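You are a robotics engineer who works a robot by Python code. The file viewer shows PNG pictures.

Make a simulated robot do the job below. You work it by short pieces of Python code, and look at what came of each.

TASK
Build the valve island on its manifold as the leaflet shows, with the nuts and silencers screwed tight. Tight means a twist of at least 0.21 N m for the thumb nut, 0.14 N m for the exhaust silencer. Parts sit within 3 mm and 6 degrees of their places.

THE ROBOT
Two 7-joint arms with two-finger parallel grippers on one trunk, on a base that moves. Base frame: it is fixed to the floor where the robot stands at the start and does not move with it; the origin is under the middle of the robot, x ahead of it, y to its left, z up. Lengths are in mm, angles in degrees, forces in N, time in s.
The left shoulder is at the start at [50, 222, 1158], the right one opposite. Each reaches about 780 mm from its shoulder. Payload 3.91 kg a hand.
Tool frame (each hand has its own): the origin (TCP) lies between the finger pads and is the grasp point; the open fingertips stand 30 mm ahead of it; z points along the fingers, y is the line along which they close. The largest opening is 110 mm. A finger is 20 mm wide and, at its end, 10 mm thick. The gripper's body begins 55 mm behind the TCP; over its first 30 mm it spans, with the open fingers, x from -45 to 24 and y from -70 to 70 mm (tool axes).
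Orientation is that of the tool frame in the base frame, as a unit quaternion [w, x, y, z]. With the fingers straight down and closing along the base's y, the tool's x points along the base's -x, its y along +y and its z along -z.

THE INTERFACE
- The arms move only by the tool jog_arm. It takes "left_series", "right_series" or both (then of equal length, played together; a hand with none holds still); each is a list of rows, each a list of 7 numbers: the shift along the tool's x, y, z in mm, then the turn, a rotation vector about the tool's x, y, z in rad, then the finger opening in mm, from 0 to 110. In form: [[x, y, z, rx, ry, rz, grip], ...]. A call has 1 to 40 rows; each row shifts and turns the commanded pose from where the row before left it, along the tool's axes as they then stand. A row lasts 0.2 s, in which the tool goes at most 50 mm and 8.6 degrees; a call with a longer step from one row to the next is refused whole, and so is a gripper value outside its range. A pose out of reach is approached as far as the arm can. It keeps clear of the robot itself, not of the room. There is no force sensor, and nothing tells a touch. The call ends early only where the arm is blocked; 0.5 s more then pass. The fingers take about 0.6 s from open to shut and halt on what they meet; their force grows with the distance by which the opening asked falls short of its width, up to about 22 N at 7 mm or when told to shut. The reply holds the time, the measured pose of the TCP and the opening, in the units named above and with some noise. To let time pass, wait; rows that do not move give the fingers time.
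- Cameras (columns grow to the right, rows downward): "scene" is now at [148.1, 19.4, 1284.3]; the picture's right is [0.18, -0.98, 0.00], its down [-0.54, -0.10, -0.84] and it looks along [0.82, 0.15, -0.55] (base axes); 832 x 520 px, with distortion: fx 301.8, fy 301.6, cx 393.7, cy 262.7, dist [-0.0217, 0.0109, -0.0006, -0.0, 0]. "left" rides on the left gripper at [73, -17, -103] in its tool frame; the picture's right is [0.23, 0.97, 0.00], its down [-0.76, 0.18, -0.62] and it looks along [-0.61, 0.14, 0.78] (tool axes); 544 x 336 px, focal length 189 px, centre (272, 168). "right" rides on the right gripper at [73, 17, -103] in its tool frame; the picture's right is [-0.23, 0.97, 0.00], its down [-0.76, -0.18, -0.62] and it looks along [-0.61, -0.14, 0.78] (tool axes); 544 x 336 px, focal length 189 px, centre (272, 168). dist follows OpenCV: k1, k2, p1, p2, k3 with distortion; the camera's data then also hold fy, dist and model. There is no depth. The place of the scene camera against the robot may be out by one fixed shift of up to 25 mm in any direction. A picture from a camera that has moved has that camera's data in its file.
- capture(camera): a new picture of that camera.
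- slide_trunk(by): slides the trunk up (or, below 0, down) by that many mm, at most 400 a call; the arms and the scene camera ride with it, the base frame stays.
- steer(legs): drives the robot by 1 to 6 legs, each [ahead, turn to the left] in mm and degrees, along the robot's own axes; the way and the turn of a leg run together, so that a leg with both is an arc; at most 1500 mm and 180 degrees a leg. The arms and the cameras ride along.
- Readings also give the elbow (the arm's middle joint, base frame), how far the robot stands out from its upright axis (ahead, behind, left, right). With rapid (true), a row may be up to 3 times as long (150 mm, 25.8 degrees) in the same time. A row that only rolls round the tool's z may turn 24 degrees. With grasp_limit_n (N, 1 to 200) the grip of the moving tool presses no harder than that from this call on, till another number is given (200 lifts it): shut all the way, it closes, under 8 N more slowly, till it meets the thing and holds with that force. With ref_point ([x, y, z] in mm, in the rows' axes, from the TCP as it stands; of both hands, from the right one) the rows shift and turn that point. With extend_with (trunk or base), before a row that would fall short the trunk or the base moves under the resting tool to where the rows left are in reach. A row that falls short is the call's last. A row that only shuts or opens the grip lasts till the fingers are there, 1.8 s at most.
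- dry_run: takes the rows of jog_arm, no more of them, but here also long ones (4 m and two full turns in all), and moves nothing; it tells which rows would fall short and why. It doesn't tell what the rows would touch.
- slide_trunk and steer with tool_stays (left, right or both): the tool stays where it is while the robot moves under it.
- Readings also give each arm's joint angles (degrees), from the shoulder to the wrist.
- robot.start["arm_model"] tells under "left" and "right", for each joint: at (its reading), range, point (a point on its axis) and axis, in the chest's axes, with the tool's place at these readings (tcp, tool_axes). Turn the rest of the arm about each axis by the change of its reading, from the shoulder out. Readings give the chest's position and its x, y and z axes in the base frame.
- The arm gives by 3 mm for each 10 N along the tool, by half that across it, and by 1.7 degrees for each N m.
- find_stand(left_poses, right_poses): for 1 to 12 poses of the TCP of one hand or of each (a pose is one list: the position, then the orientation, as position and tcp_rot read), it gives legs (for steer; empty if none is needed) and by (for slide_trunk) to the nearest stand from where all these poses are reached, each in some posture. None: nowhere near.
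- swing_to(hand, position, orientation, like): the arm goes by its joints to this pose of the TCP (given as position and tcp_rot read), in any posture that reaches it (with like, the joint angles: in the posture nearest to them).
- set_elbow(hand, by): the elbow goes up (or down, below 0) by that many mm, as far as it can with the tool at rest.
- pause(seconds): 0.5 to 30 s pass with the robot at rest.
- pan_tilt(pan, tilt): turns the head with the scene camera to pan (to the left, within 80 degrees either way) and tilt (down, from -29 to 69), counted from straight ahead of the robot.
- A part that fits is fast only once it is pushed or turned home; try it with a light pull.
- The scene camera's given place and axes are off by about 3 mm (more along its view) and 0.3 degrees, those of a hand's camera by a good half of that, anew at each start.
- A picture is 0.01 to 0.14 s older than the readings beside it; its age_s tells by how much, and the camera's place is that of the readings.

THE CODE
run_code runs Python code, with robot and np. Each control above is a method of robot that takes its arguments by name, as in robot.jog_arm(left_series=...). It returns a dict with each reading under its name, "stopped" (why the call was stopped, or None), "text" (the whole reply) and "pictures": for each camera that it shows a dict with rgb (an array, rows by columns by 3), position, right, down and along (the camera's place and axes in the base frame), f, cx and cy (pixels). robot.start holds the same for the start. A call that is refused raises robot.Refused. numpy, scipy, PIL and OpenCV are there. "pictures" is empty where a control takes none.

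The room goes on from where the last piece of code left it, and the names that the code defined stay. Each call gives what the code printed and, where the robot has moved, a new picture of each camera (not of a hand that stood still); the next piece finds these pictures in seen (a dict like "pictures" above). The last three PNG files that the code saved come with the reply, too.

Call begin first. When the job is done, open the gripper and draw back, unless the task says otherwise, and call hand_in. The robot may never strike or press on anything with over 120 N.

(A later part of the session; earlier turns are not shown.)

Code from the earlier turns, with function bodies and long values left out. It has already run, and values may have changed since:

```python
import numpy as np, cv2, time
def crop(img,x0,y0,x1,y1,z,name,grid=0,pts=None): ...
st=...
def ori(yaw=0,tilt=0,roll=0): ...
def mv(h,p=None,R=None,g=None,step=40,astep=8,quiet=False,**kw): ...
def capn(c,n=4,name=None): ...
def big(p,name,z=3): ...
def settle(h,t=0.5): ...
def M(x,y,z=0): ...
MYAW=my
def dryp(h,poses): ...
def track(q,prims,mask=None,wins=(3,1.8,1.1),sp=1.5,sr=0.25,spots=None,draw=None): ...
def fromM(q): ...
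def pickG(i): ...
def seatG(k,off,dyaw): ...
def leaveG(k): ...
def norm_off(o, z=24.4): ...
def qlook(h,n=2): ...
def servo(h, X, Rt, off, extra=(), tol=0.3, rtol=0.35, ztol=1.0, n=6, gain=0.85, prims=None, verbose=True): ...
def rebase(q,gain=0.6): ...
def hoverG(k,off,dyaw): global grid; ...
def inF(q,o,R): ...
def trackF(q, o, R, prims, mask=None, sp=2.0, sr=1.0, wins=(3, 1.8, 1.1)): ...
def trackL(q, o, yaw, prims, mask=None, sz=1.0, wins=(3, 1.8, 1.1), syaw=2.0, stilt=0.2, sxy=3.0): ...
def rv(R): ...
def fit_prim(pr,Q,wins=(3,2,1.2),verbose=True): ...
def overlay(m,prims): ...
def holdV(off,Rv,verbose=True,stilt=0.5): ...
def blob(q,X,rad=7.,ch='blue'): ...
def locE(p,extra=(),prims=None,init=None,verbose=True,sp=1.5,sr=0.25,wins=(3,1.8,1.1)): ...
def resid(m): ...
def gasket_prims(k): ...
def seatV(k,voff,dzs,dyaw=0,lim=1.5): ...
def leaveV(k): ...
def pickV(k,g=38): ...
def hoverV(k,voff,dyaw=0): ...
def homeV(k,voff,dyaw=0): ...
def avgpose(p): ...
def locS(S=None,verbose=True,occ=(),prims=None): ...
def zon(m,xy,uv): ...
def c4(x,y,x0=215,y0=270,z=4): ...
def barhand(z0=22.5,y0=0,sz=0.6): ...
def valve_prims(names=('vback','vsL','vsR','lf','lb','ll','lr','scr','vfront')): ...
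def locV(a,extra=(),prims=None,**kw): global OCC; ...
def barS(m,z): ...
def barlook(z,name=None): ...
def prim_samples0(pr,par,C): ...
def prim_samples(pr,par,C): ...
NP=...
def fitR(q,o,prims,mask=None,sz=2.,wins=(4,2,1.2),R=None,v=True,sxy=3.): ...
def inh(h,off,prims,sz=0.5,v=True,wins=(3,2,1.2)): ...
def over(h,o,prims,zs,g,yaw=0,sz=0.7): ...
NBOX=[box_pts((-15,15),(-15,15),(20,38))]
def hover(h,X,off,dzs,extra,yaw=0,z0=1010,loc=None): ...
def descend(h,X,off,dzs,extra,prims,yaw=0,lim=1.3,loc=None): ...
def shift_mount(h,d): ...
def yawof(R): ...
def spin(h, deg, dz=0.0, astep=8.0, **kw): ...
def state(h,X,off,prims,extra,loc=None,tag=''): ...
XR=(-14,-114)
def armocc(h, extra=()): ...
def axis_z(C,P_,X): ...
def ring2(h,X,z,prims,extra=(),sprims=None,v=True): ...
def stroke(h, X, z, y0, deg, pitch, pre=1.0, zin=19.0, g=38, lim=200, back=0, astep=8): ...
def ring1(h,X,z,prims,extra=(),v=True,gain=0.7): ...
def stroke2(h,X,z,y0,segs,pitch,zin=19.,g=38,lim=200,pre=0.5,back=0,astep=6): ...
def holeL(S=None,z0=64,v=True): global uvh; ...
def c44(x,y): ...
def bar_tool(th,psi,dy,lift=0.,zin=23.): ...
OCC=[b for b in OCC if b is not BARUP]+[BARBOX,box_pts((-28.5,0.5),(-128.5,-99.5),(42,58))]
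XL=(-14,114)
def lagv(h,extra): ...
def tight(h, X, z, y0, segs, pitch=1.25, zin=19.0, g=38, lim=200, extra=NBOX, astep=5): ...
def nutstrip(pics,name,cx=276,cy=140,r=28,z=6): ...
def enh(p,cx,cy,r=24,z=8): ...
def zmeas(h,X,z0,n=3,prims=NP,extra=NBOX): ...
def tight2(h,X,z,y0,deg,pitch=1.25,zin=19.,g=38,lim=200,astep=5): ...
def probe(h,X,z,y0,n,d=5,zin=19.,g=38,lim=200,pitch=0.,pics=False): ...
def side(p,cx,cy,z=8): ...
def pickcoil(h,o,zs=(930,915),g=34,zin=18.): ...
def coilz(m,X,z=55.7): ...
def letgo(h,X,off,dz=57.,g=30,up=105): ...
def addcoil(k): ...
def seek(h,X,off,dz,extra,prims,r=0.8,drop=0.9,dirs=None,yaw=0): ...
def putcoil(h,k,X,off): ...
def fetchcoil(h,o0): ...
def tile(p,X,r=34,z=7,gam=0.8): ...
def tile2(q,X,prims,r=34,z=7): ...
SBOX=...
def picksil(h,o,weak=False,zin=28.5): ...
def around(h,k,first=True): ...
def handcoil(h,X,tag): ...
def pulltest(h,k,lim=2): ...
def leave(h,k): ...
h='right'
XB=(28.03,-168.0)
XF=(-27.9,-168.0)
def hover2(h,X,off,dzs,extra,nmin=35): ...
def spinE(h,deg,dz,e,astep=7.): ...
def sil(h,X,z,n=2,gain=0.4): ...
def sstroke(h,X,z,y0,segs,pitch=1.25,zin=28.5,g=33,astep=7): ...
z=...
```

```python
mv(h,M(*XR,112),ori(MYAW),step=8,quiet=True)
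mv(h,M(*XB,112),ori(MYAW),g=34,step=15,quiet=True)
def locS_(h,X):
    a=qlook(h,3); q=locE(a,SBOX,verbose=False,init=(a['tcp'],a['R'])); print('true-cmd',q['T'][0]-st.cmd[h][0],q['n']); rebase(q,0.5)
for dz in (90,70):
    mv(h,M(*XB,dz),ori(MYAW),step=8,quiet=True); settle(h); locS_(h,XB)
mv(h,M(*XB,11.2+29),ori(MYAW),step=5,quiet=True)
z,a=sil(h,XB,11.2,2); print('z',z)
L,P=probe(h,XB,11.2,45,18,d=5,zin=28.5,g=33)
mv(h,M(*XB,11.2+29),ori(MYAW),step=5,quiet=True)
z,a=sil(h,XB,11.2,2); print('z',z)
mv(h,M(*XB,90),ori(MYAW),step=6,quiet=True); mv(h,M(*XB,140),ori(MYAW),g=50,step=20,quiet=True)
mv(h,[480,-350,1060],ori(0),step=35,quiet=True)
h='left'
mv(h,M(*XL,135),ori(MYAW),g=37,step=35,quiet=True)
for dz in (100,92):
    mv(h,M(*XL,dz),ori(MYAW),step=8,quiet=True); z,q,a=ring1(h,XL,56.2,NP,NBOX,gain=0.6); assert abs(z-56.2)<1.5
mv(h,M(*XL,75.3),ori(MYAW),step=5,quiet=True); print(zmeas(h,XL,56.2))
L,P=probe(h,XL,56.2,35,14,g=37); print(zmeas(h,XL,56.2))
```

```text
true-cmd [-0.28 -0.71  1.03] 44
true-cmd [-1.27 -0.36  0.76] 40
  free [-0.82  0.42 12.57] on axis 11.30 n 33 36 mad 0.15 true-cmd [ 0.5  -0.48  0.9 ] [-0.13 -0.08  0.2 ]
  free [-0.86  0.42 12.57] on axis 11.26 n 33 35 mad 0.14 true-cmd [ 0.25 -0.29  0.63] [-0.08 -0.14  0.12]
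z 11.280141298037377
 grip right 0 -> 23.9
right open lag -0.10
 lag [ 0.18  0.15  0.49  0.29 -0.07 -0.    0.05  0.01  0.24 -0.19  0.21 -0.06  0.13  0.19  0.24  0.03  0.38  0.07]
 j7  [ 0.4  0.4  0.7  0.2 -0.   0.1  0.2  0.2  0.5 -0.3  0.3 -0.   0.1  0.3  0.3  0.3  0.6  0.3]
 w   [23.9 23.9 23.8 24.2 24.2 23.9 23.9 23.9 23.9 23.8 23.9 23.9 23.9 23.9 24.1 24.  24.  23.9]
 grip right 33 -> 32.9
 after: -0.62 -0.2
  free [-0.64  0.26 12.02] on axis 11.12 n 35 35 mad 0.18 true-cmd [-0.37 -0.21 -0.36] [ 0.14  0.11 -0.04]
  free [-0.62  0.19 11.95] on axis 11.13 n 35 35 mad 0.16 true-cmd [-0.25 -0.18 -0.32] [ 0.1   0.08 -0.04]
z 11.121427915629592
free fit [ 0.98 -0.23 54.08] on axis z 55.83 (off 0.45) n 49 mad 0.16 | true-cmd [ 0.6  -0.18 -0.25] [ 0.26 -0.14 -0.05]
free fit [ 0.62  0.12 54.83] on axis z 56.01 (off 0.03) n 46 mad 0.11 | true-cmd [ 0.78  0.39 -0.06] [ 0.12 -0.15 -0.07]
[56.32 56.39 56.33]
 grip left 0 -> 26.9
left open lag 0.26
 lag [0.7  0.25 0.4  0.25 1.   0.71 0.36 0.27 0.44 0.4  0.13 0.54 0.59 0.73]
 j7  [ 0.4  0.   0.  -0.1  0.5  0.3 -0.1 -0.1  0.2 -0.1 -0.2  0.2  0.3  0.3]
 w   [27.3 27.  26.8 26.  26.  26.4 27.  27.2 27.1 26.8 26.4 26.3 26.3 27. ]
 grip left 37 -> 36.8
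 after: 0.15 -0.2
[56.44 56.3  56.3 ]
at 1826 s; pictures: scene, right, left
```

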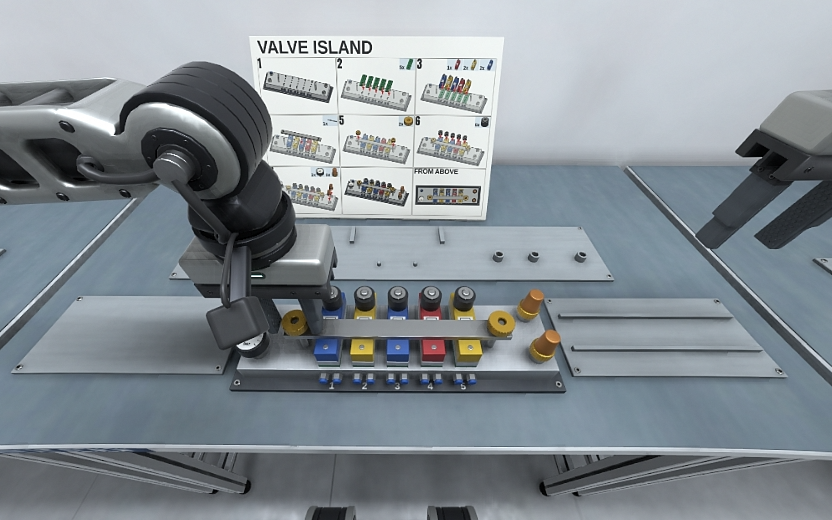

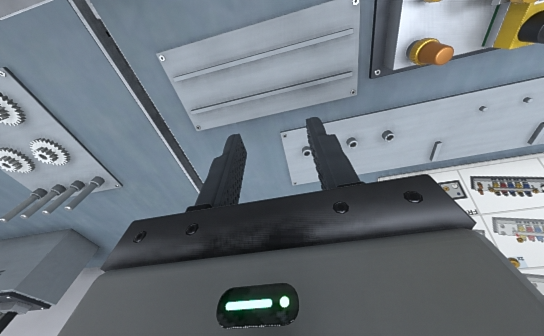

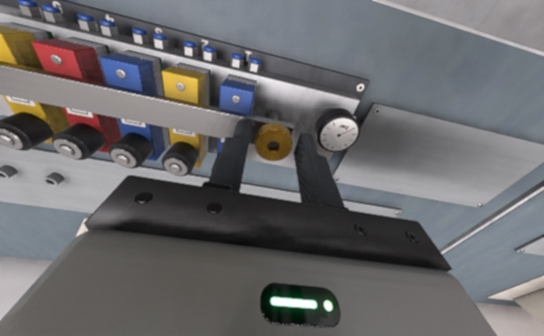

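```python
mv(h,M(*XL,115),ori(MYAW),step=8,quiet=True); mv(h,M(*XL,140),ori(MYAW),g=90,step=20,quiet=True)
print(dryp('left',[(M(-70,185,120),ori(0,15)),(M(-85,185,62),ori(0,28))]))
print(dryp('left',[(M(-24,260,130),ori(-45,15)),(M(-24,270,45),ori(-90,35))]))
print(dryp('right',[(M(0,-270,130),ori(45,15)),(M(0,-270,45),ori(90,35))]))
print(ori(-90,35),ori(90,35))
```

```text
(2, 'left hand would fall short: row 1, 2 (row 1: joint 4 at its end (1 is at the shoulder); short by 36.0 mm and 6.0 degrees; the last pose is in reach with the trunk moved by -250.0 mm; with extend_with the robot looks for a place from which the rows are in reach)')
(4, 'left hand would fall short: row 3, 4 (row 3: joint 7 at its end (1 is at the shoulder); short by 36.0 mm and 20.0 degrees; another posture of the arm reaches the last pose; with extend_with the robot looks for a place from which the rows are in reach)')
(4, 'right hand would fall short: row 2, 3, 4 (row 2: joint 7 at its end (1 is at the shoulder); short by 5.0 mm and 3.0 degrees; another posture of the arm reaches the last pose; with extend_with the robot looks for a place from which the rows are in reach)')
[[-0.    1.    0.  ]
 [ 0.82  0.   -0.57]
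 [-0.57  0.   -0.82]] [[-0.   -1.    0.  ]
 [-0.82  0.    0.57]
 [-0.57  0.   -0.82]]
at 1829 s; pictures: scene, left
```

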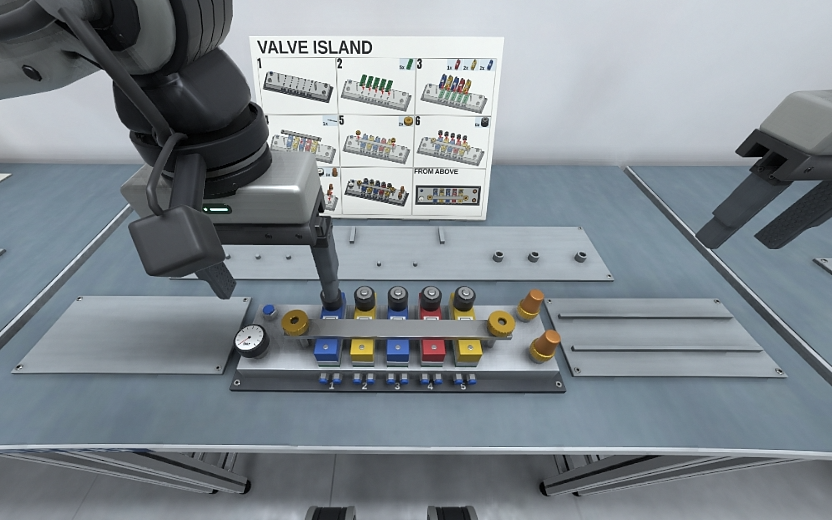

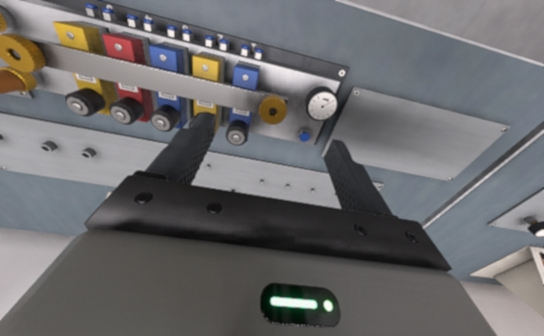

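```python
for yw,tl,P in ((-55,35,(-45,275,30)),(-60,30,(-20,275,25)),(-50,30,(-30,270,25))):
    print(yw,tl,P,dryp('left',[(M(P[0],P[1],135),ori(yw/2,tl/2)),(M(P[0],P[1],110),ori(yw,tl)),(M(*P),ori(yw,tl))]))
for yw,tl,P in ((45,35,(-35,-275,30)),(50,30,(-20,-275,25)),(40,35,(-30,-270,25))):
    print(yw,tl,P,dryp('right',[(M(P[0],P[1],135),ori(yw/2,tl/2)),(M(P[0],P[1],110),ori(yw,tl)),(M(*P),ori(yw,tl))]))
```

```text
-55 35 (-45, 275, 30) (5, 'left hand would fall short: row 2, 3, 4, 5 (row 2: joint 4 at its end (1 is at the shoulder); short by 58.0 mm and 11.0 degrees; another posture of the arm reaches the last pose; with extend_with the robot looks for a place from which the rows are in reach)')
-60 30 (-20, 275, 25) (5, 'left hand would fall short: row 4, 5 (row 4: joint 7 at its end (1 is at the shoulder); short by 14.0 mm and 19.0 degrees; another posture of the arm reaches the last pose; with extend_with the robot looks for a place from which the rows are in reach)')
-50 30 (-30, 270, 25) (4, 'left hand would fall short: row 3, 4 (row 3: joint 4 at its end (1 is at the shoulder); short by 23.0 mm and 26.0 degrees; another posture of the arm reaches the last pose; with extend_with the robot looks for a place from which the rows are in reach)')
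45 35 (-35, -275, 30) (3, 'right hand would fall short: row 1, 2, 3 (row 1: joint 4 at its end (1 is at the shoulder); short by 6.0 mm and 2.0 degrees; another posture of the arm reaches the last pose; with extend_with the robot looks for a place from which the rows are in reach)')
50 30 (-20, -275, 25) (3, 'right hand would fall short: row 2, 3 (row 2: joint 4, 7 at its end (1 is at the shoulder); short by 12.0 mm and 13.0 degrees; another posture of the arm reaches the last pose; with extend_with the robot looks for a place from which the rows are in reach)')
40 35 (-30, -270, 25) (3, 'right hand would fall short: row 1, 2, 3 (row 1: joint 4 at its end (1 is at the shoulder); short by 5.0 mm and 1.0 degrees; another posture of the arm reaches the last pose; with extend_with the robot looks for a place from which the rows are in reach)')
at 1829 s; pictures: scene
```

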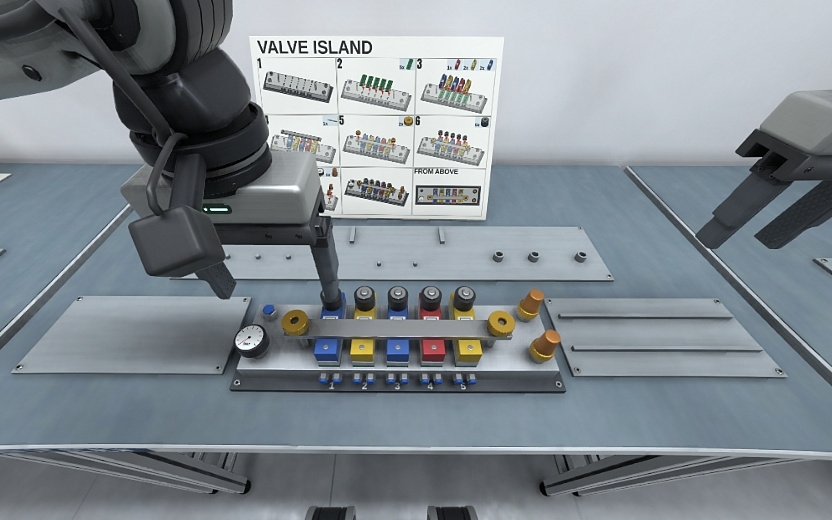

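```python
LV={}
for hh,sg in (('left',1),('right',-1)):
    for yw,tl,P in ((45,32,(45,285,28)),(40,30,(60,285,28)),(35,25,(60,285,25))):
        yw=-sg*yw; P=(P[0],sg*P[1],P[2])
        path=[(M(P[0],P[1],140),ori(0,0)),(M(P[0],P[1],110),ori(yw,tl)),(M(*P),ori(yw,tl))]
        r=dryp(hh,path); print(hh,yw,tl,P,r[1][:90])
        if 'every row' in r[1]:
            for p_,R_ in path: mv(hh,p_,R_,g=100,step=20,quiet=True)
            settle(hh); LV[hh]=qlook(hh,6)
            for p_,R_ in path[1::-1]: mv(hh,p_,R_,step=20,quiet=True)
            break
for hh in LV: big(LV[hh],hh+'.png',3)
```

```text
left -45 32 (45, 285, 28) left hand would fall short: row 4, 5 (row 4: joint 7 at its end (1 is at the shoulder); sh
left -40 30 (60, 285, 28) left hand would fall short: row 4, 5 (row 4: joint 7 at its end (1 is at the shoulder); sh
left -35 25 (60, 285, 25) every row is in reach
right 45 32 (45, -285, 28) right hand would fall short: row 3, 4 (row 3: joint 7 at its end (1 is at the shoulder); s
right 40 30 (60, -285, 28) right hand would fall short: row 3, 4 (row 3: joint 7 at its end (1 is at the shoulder); s
right 35 25 (60, -285, 25) every row is in reach
at 1846 s; pictures: scene, right, left, left.png, right.png
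```

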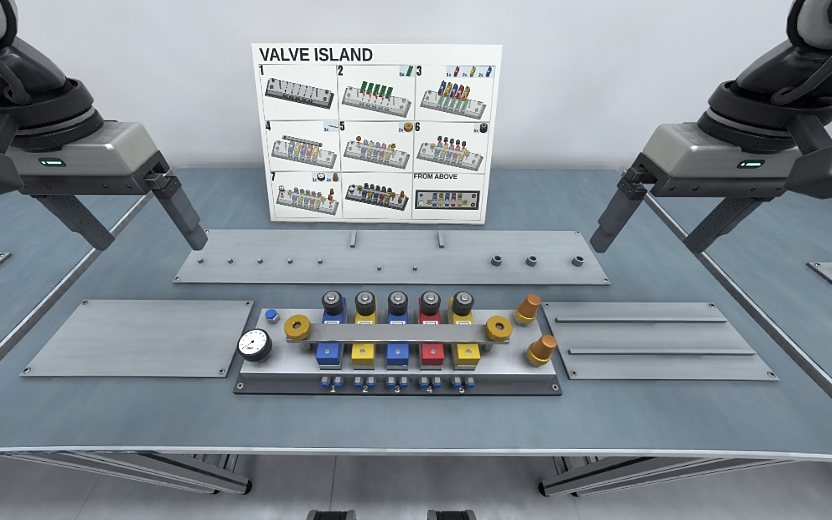

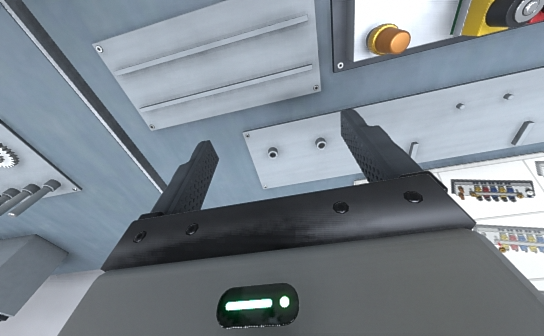

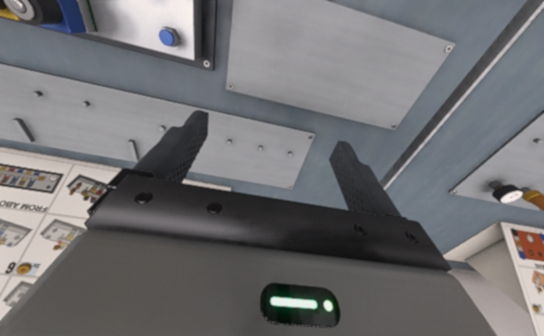

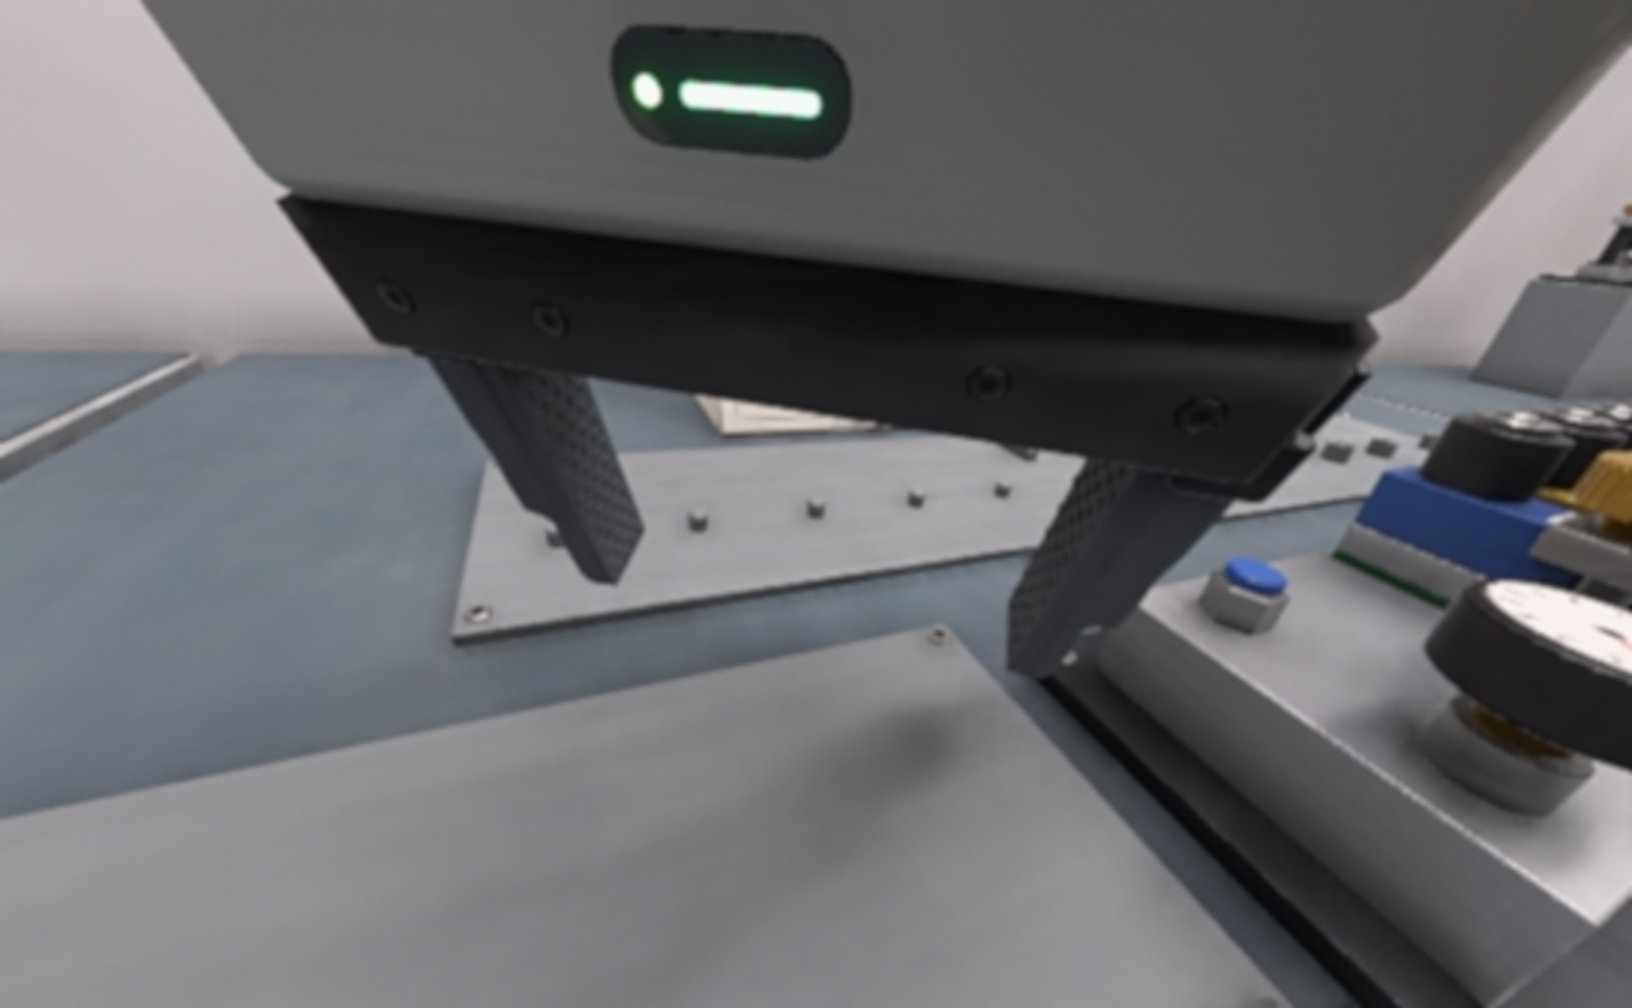

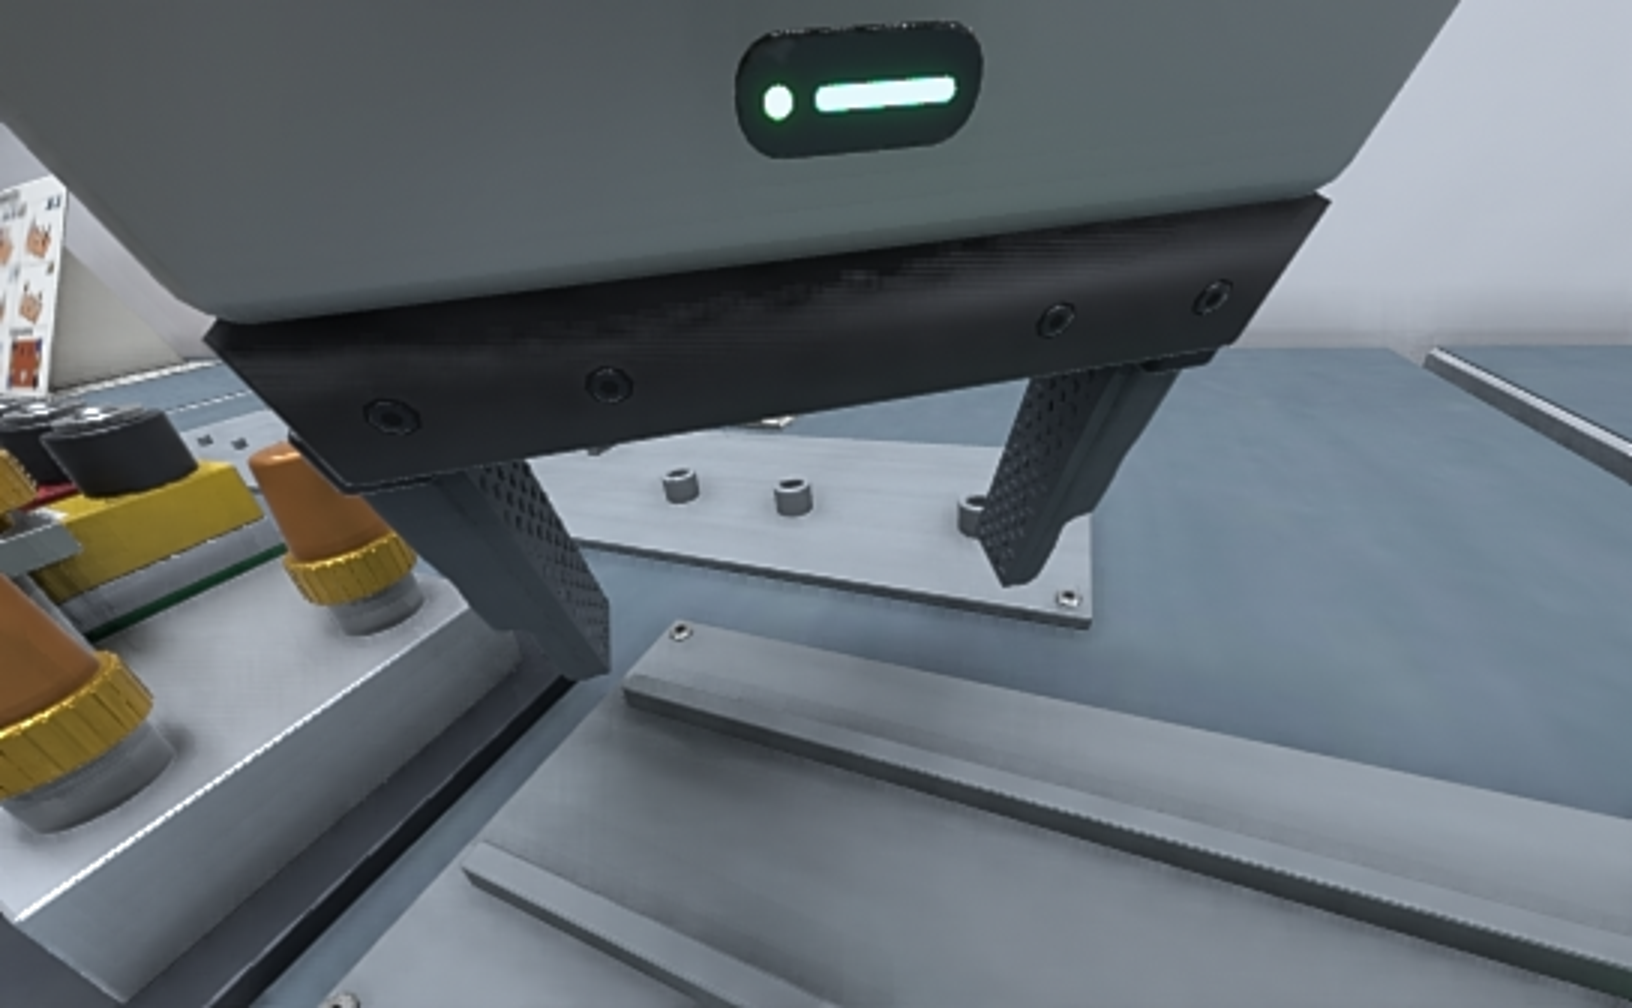

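```python
mv('left',[450,380,1080],ori(0),g=100,step=30,quiet=True); mv('right',[450,-380,1080],ori(0),g=100,step=30,quiet=True)
robot.pause(seconds=2)
S=capn('scene',6)
crop(S,220,275,580,400,4.5,'a.png'); crop(S,338,168,492,218,10,'b.png')
print(st.w)
```

```text
{'left': 100.5, 'right': 100.4}
at 1850 s; pictures: scene, right, left, a.png, b.png
```

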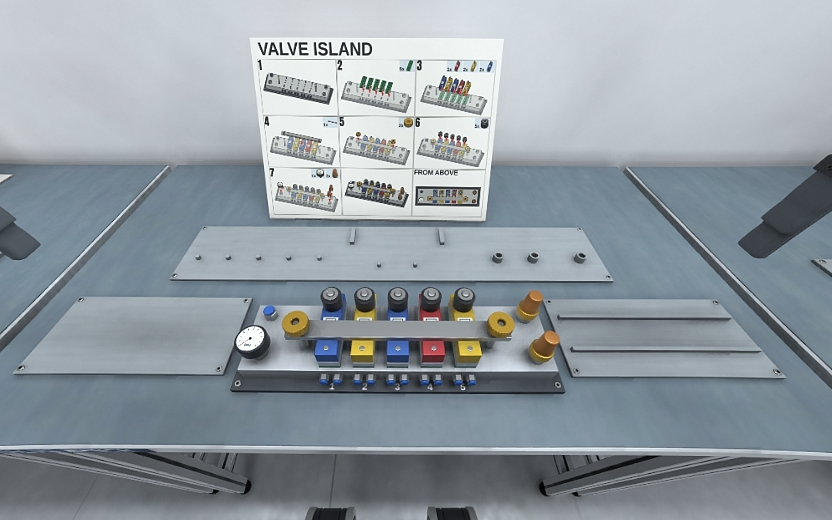

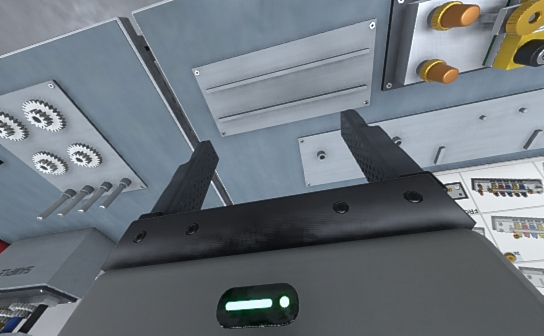

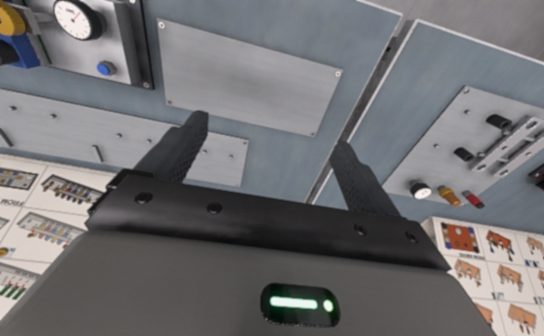

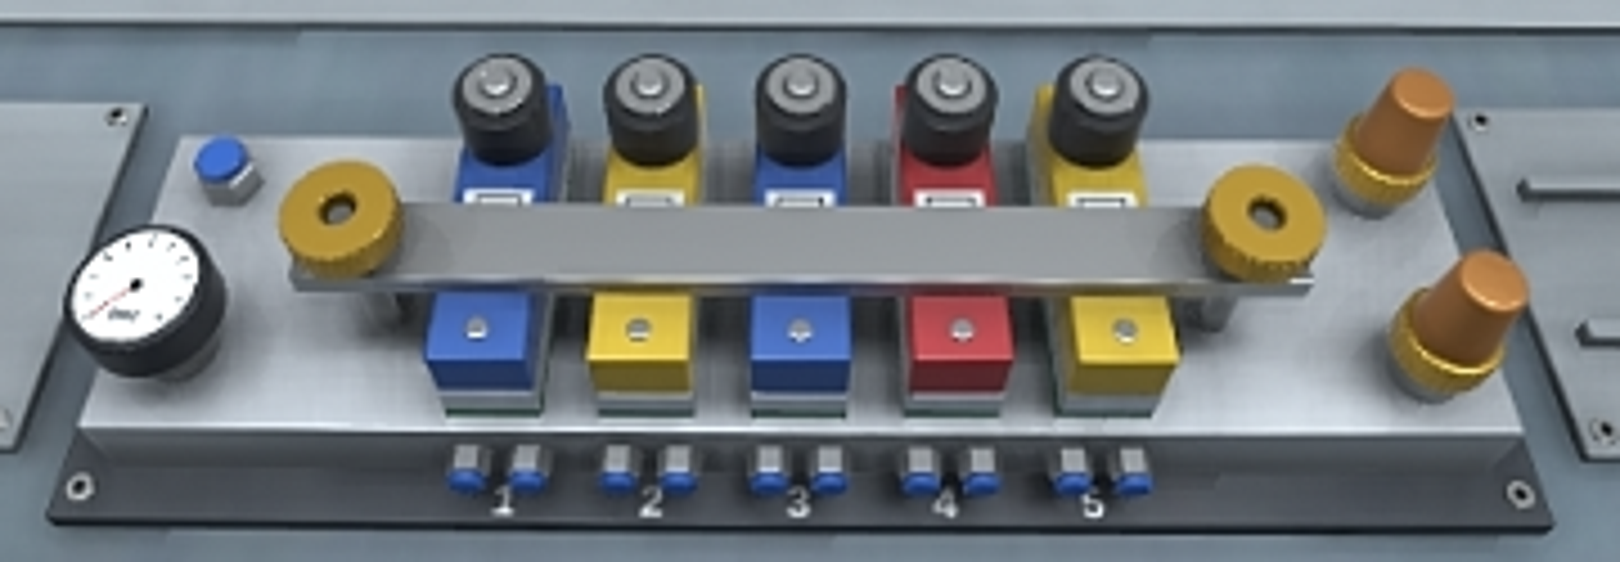

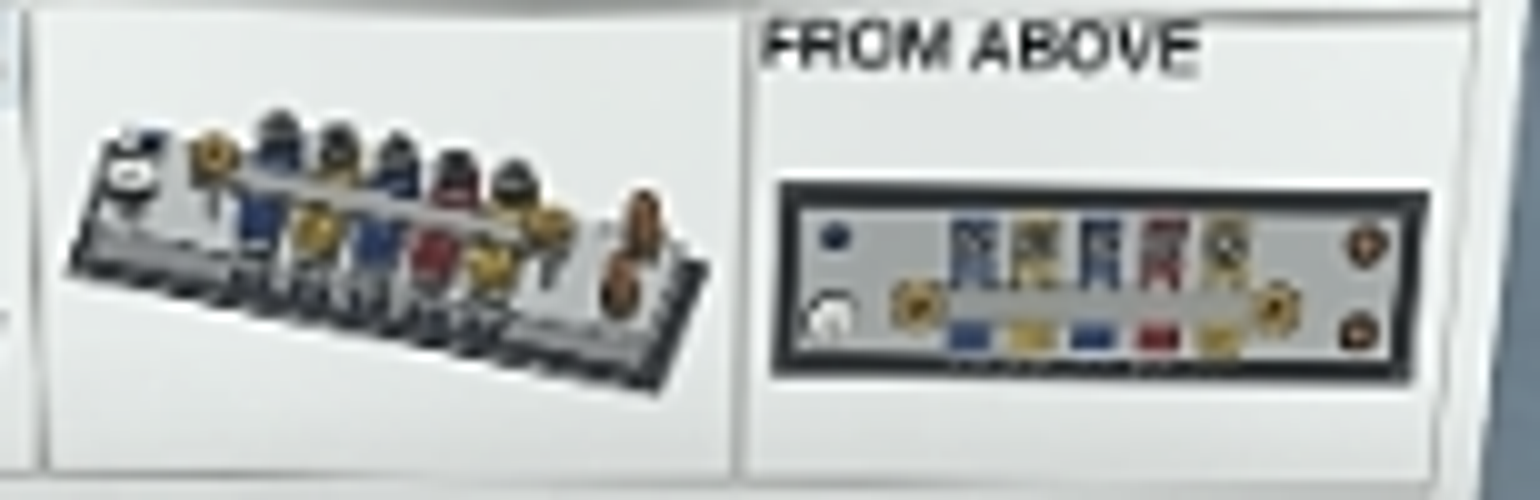

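Request:
hand_in()

```text
Handed in.
```

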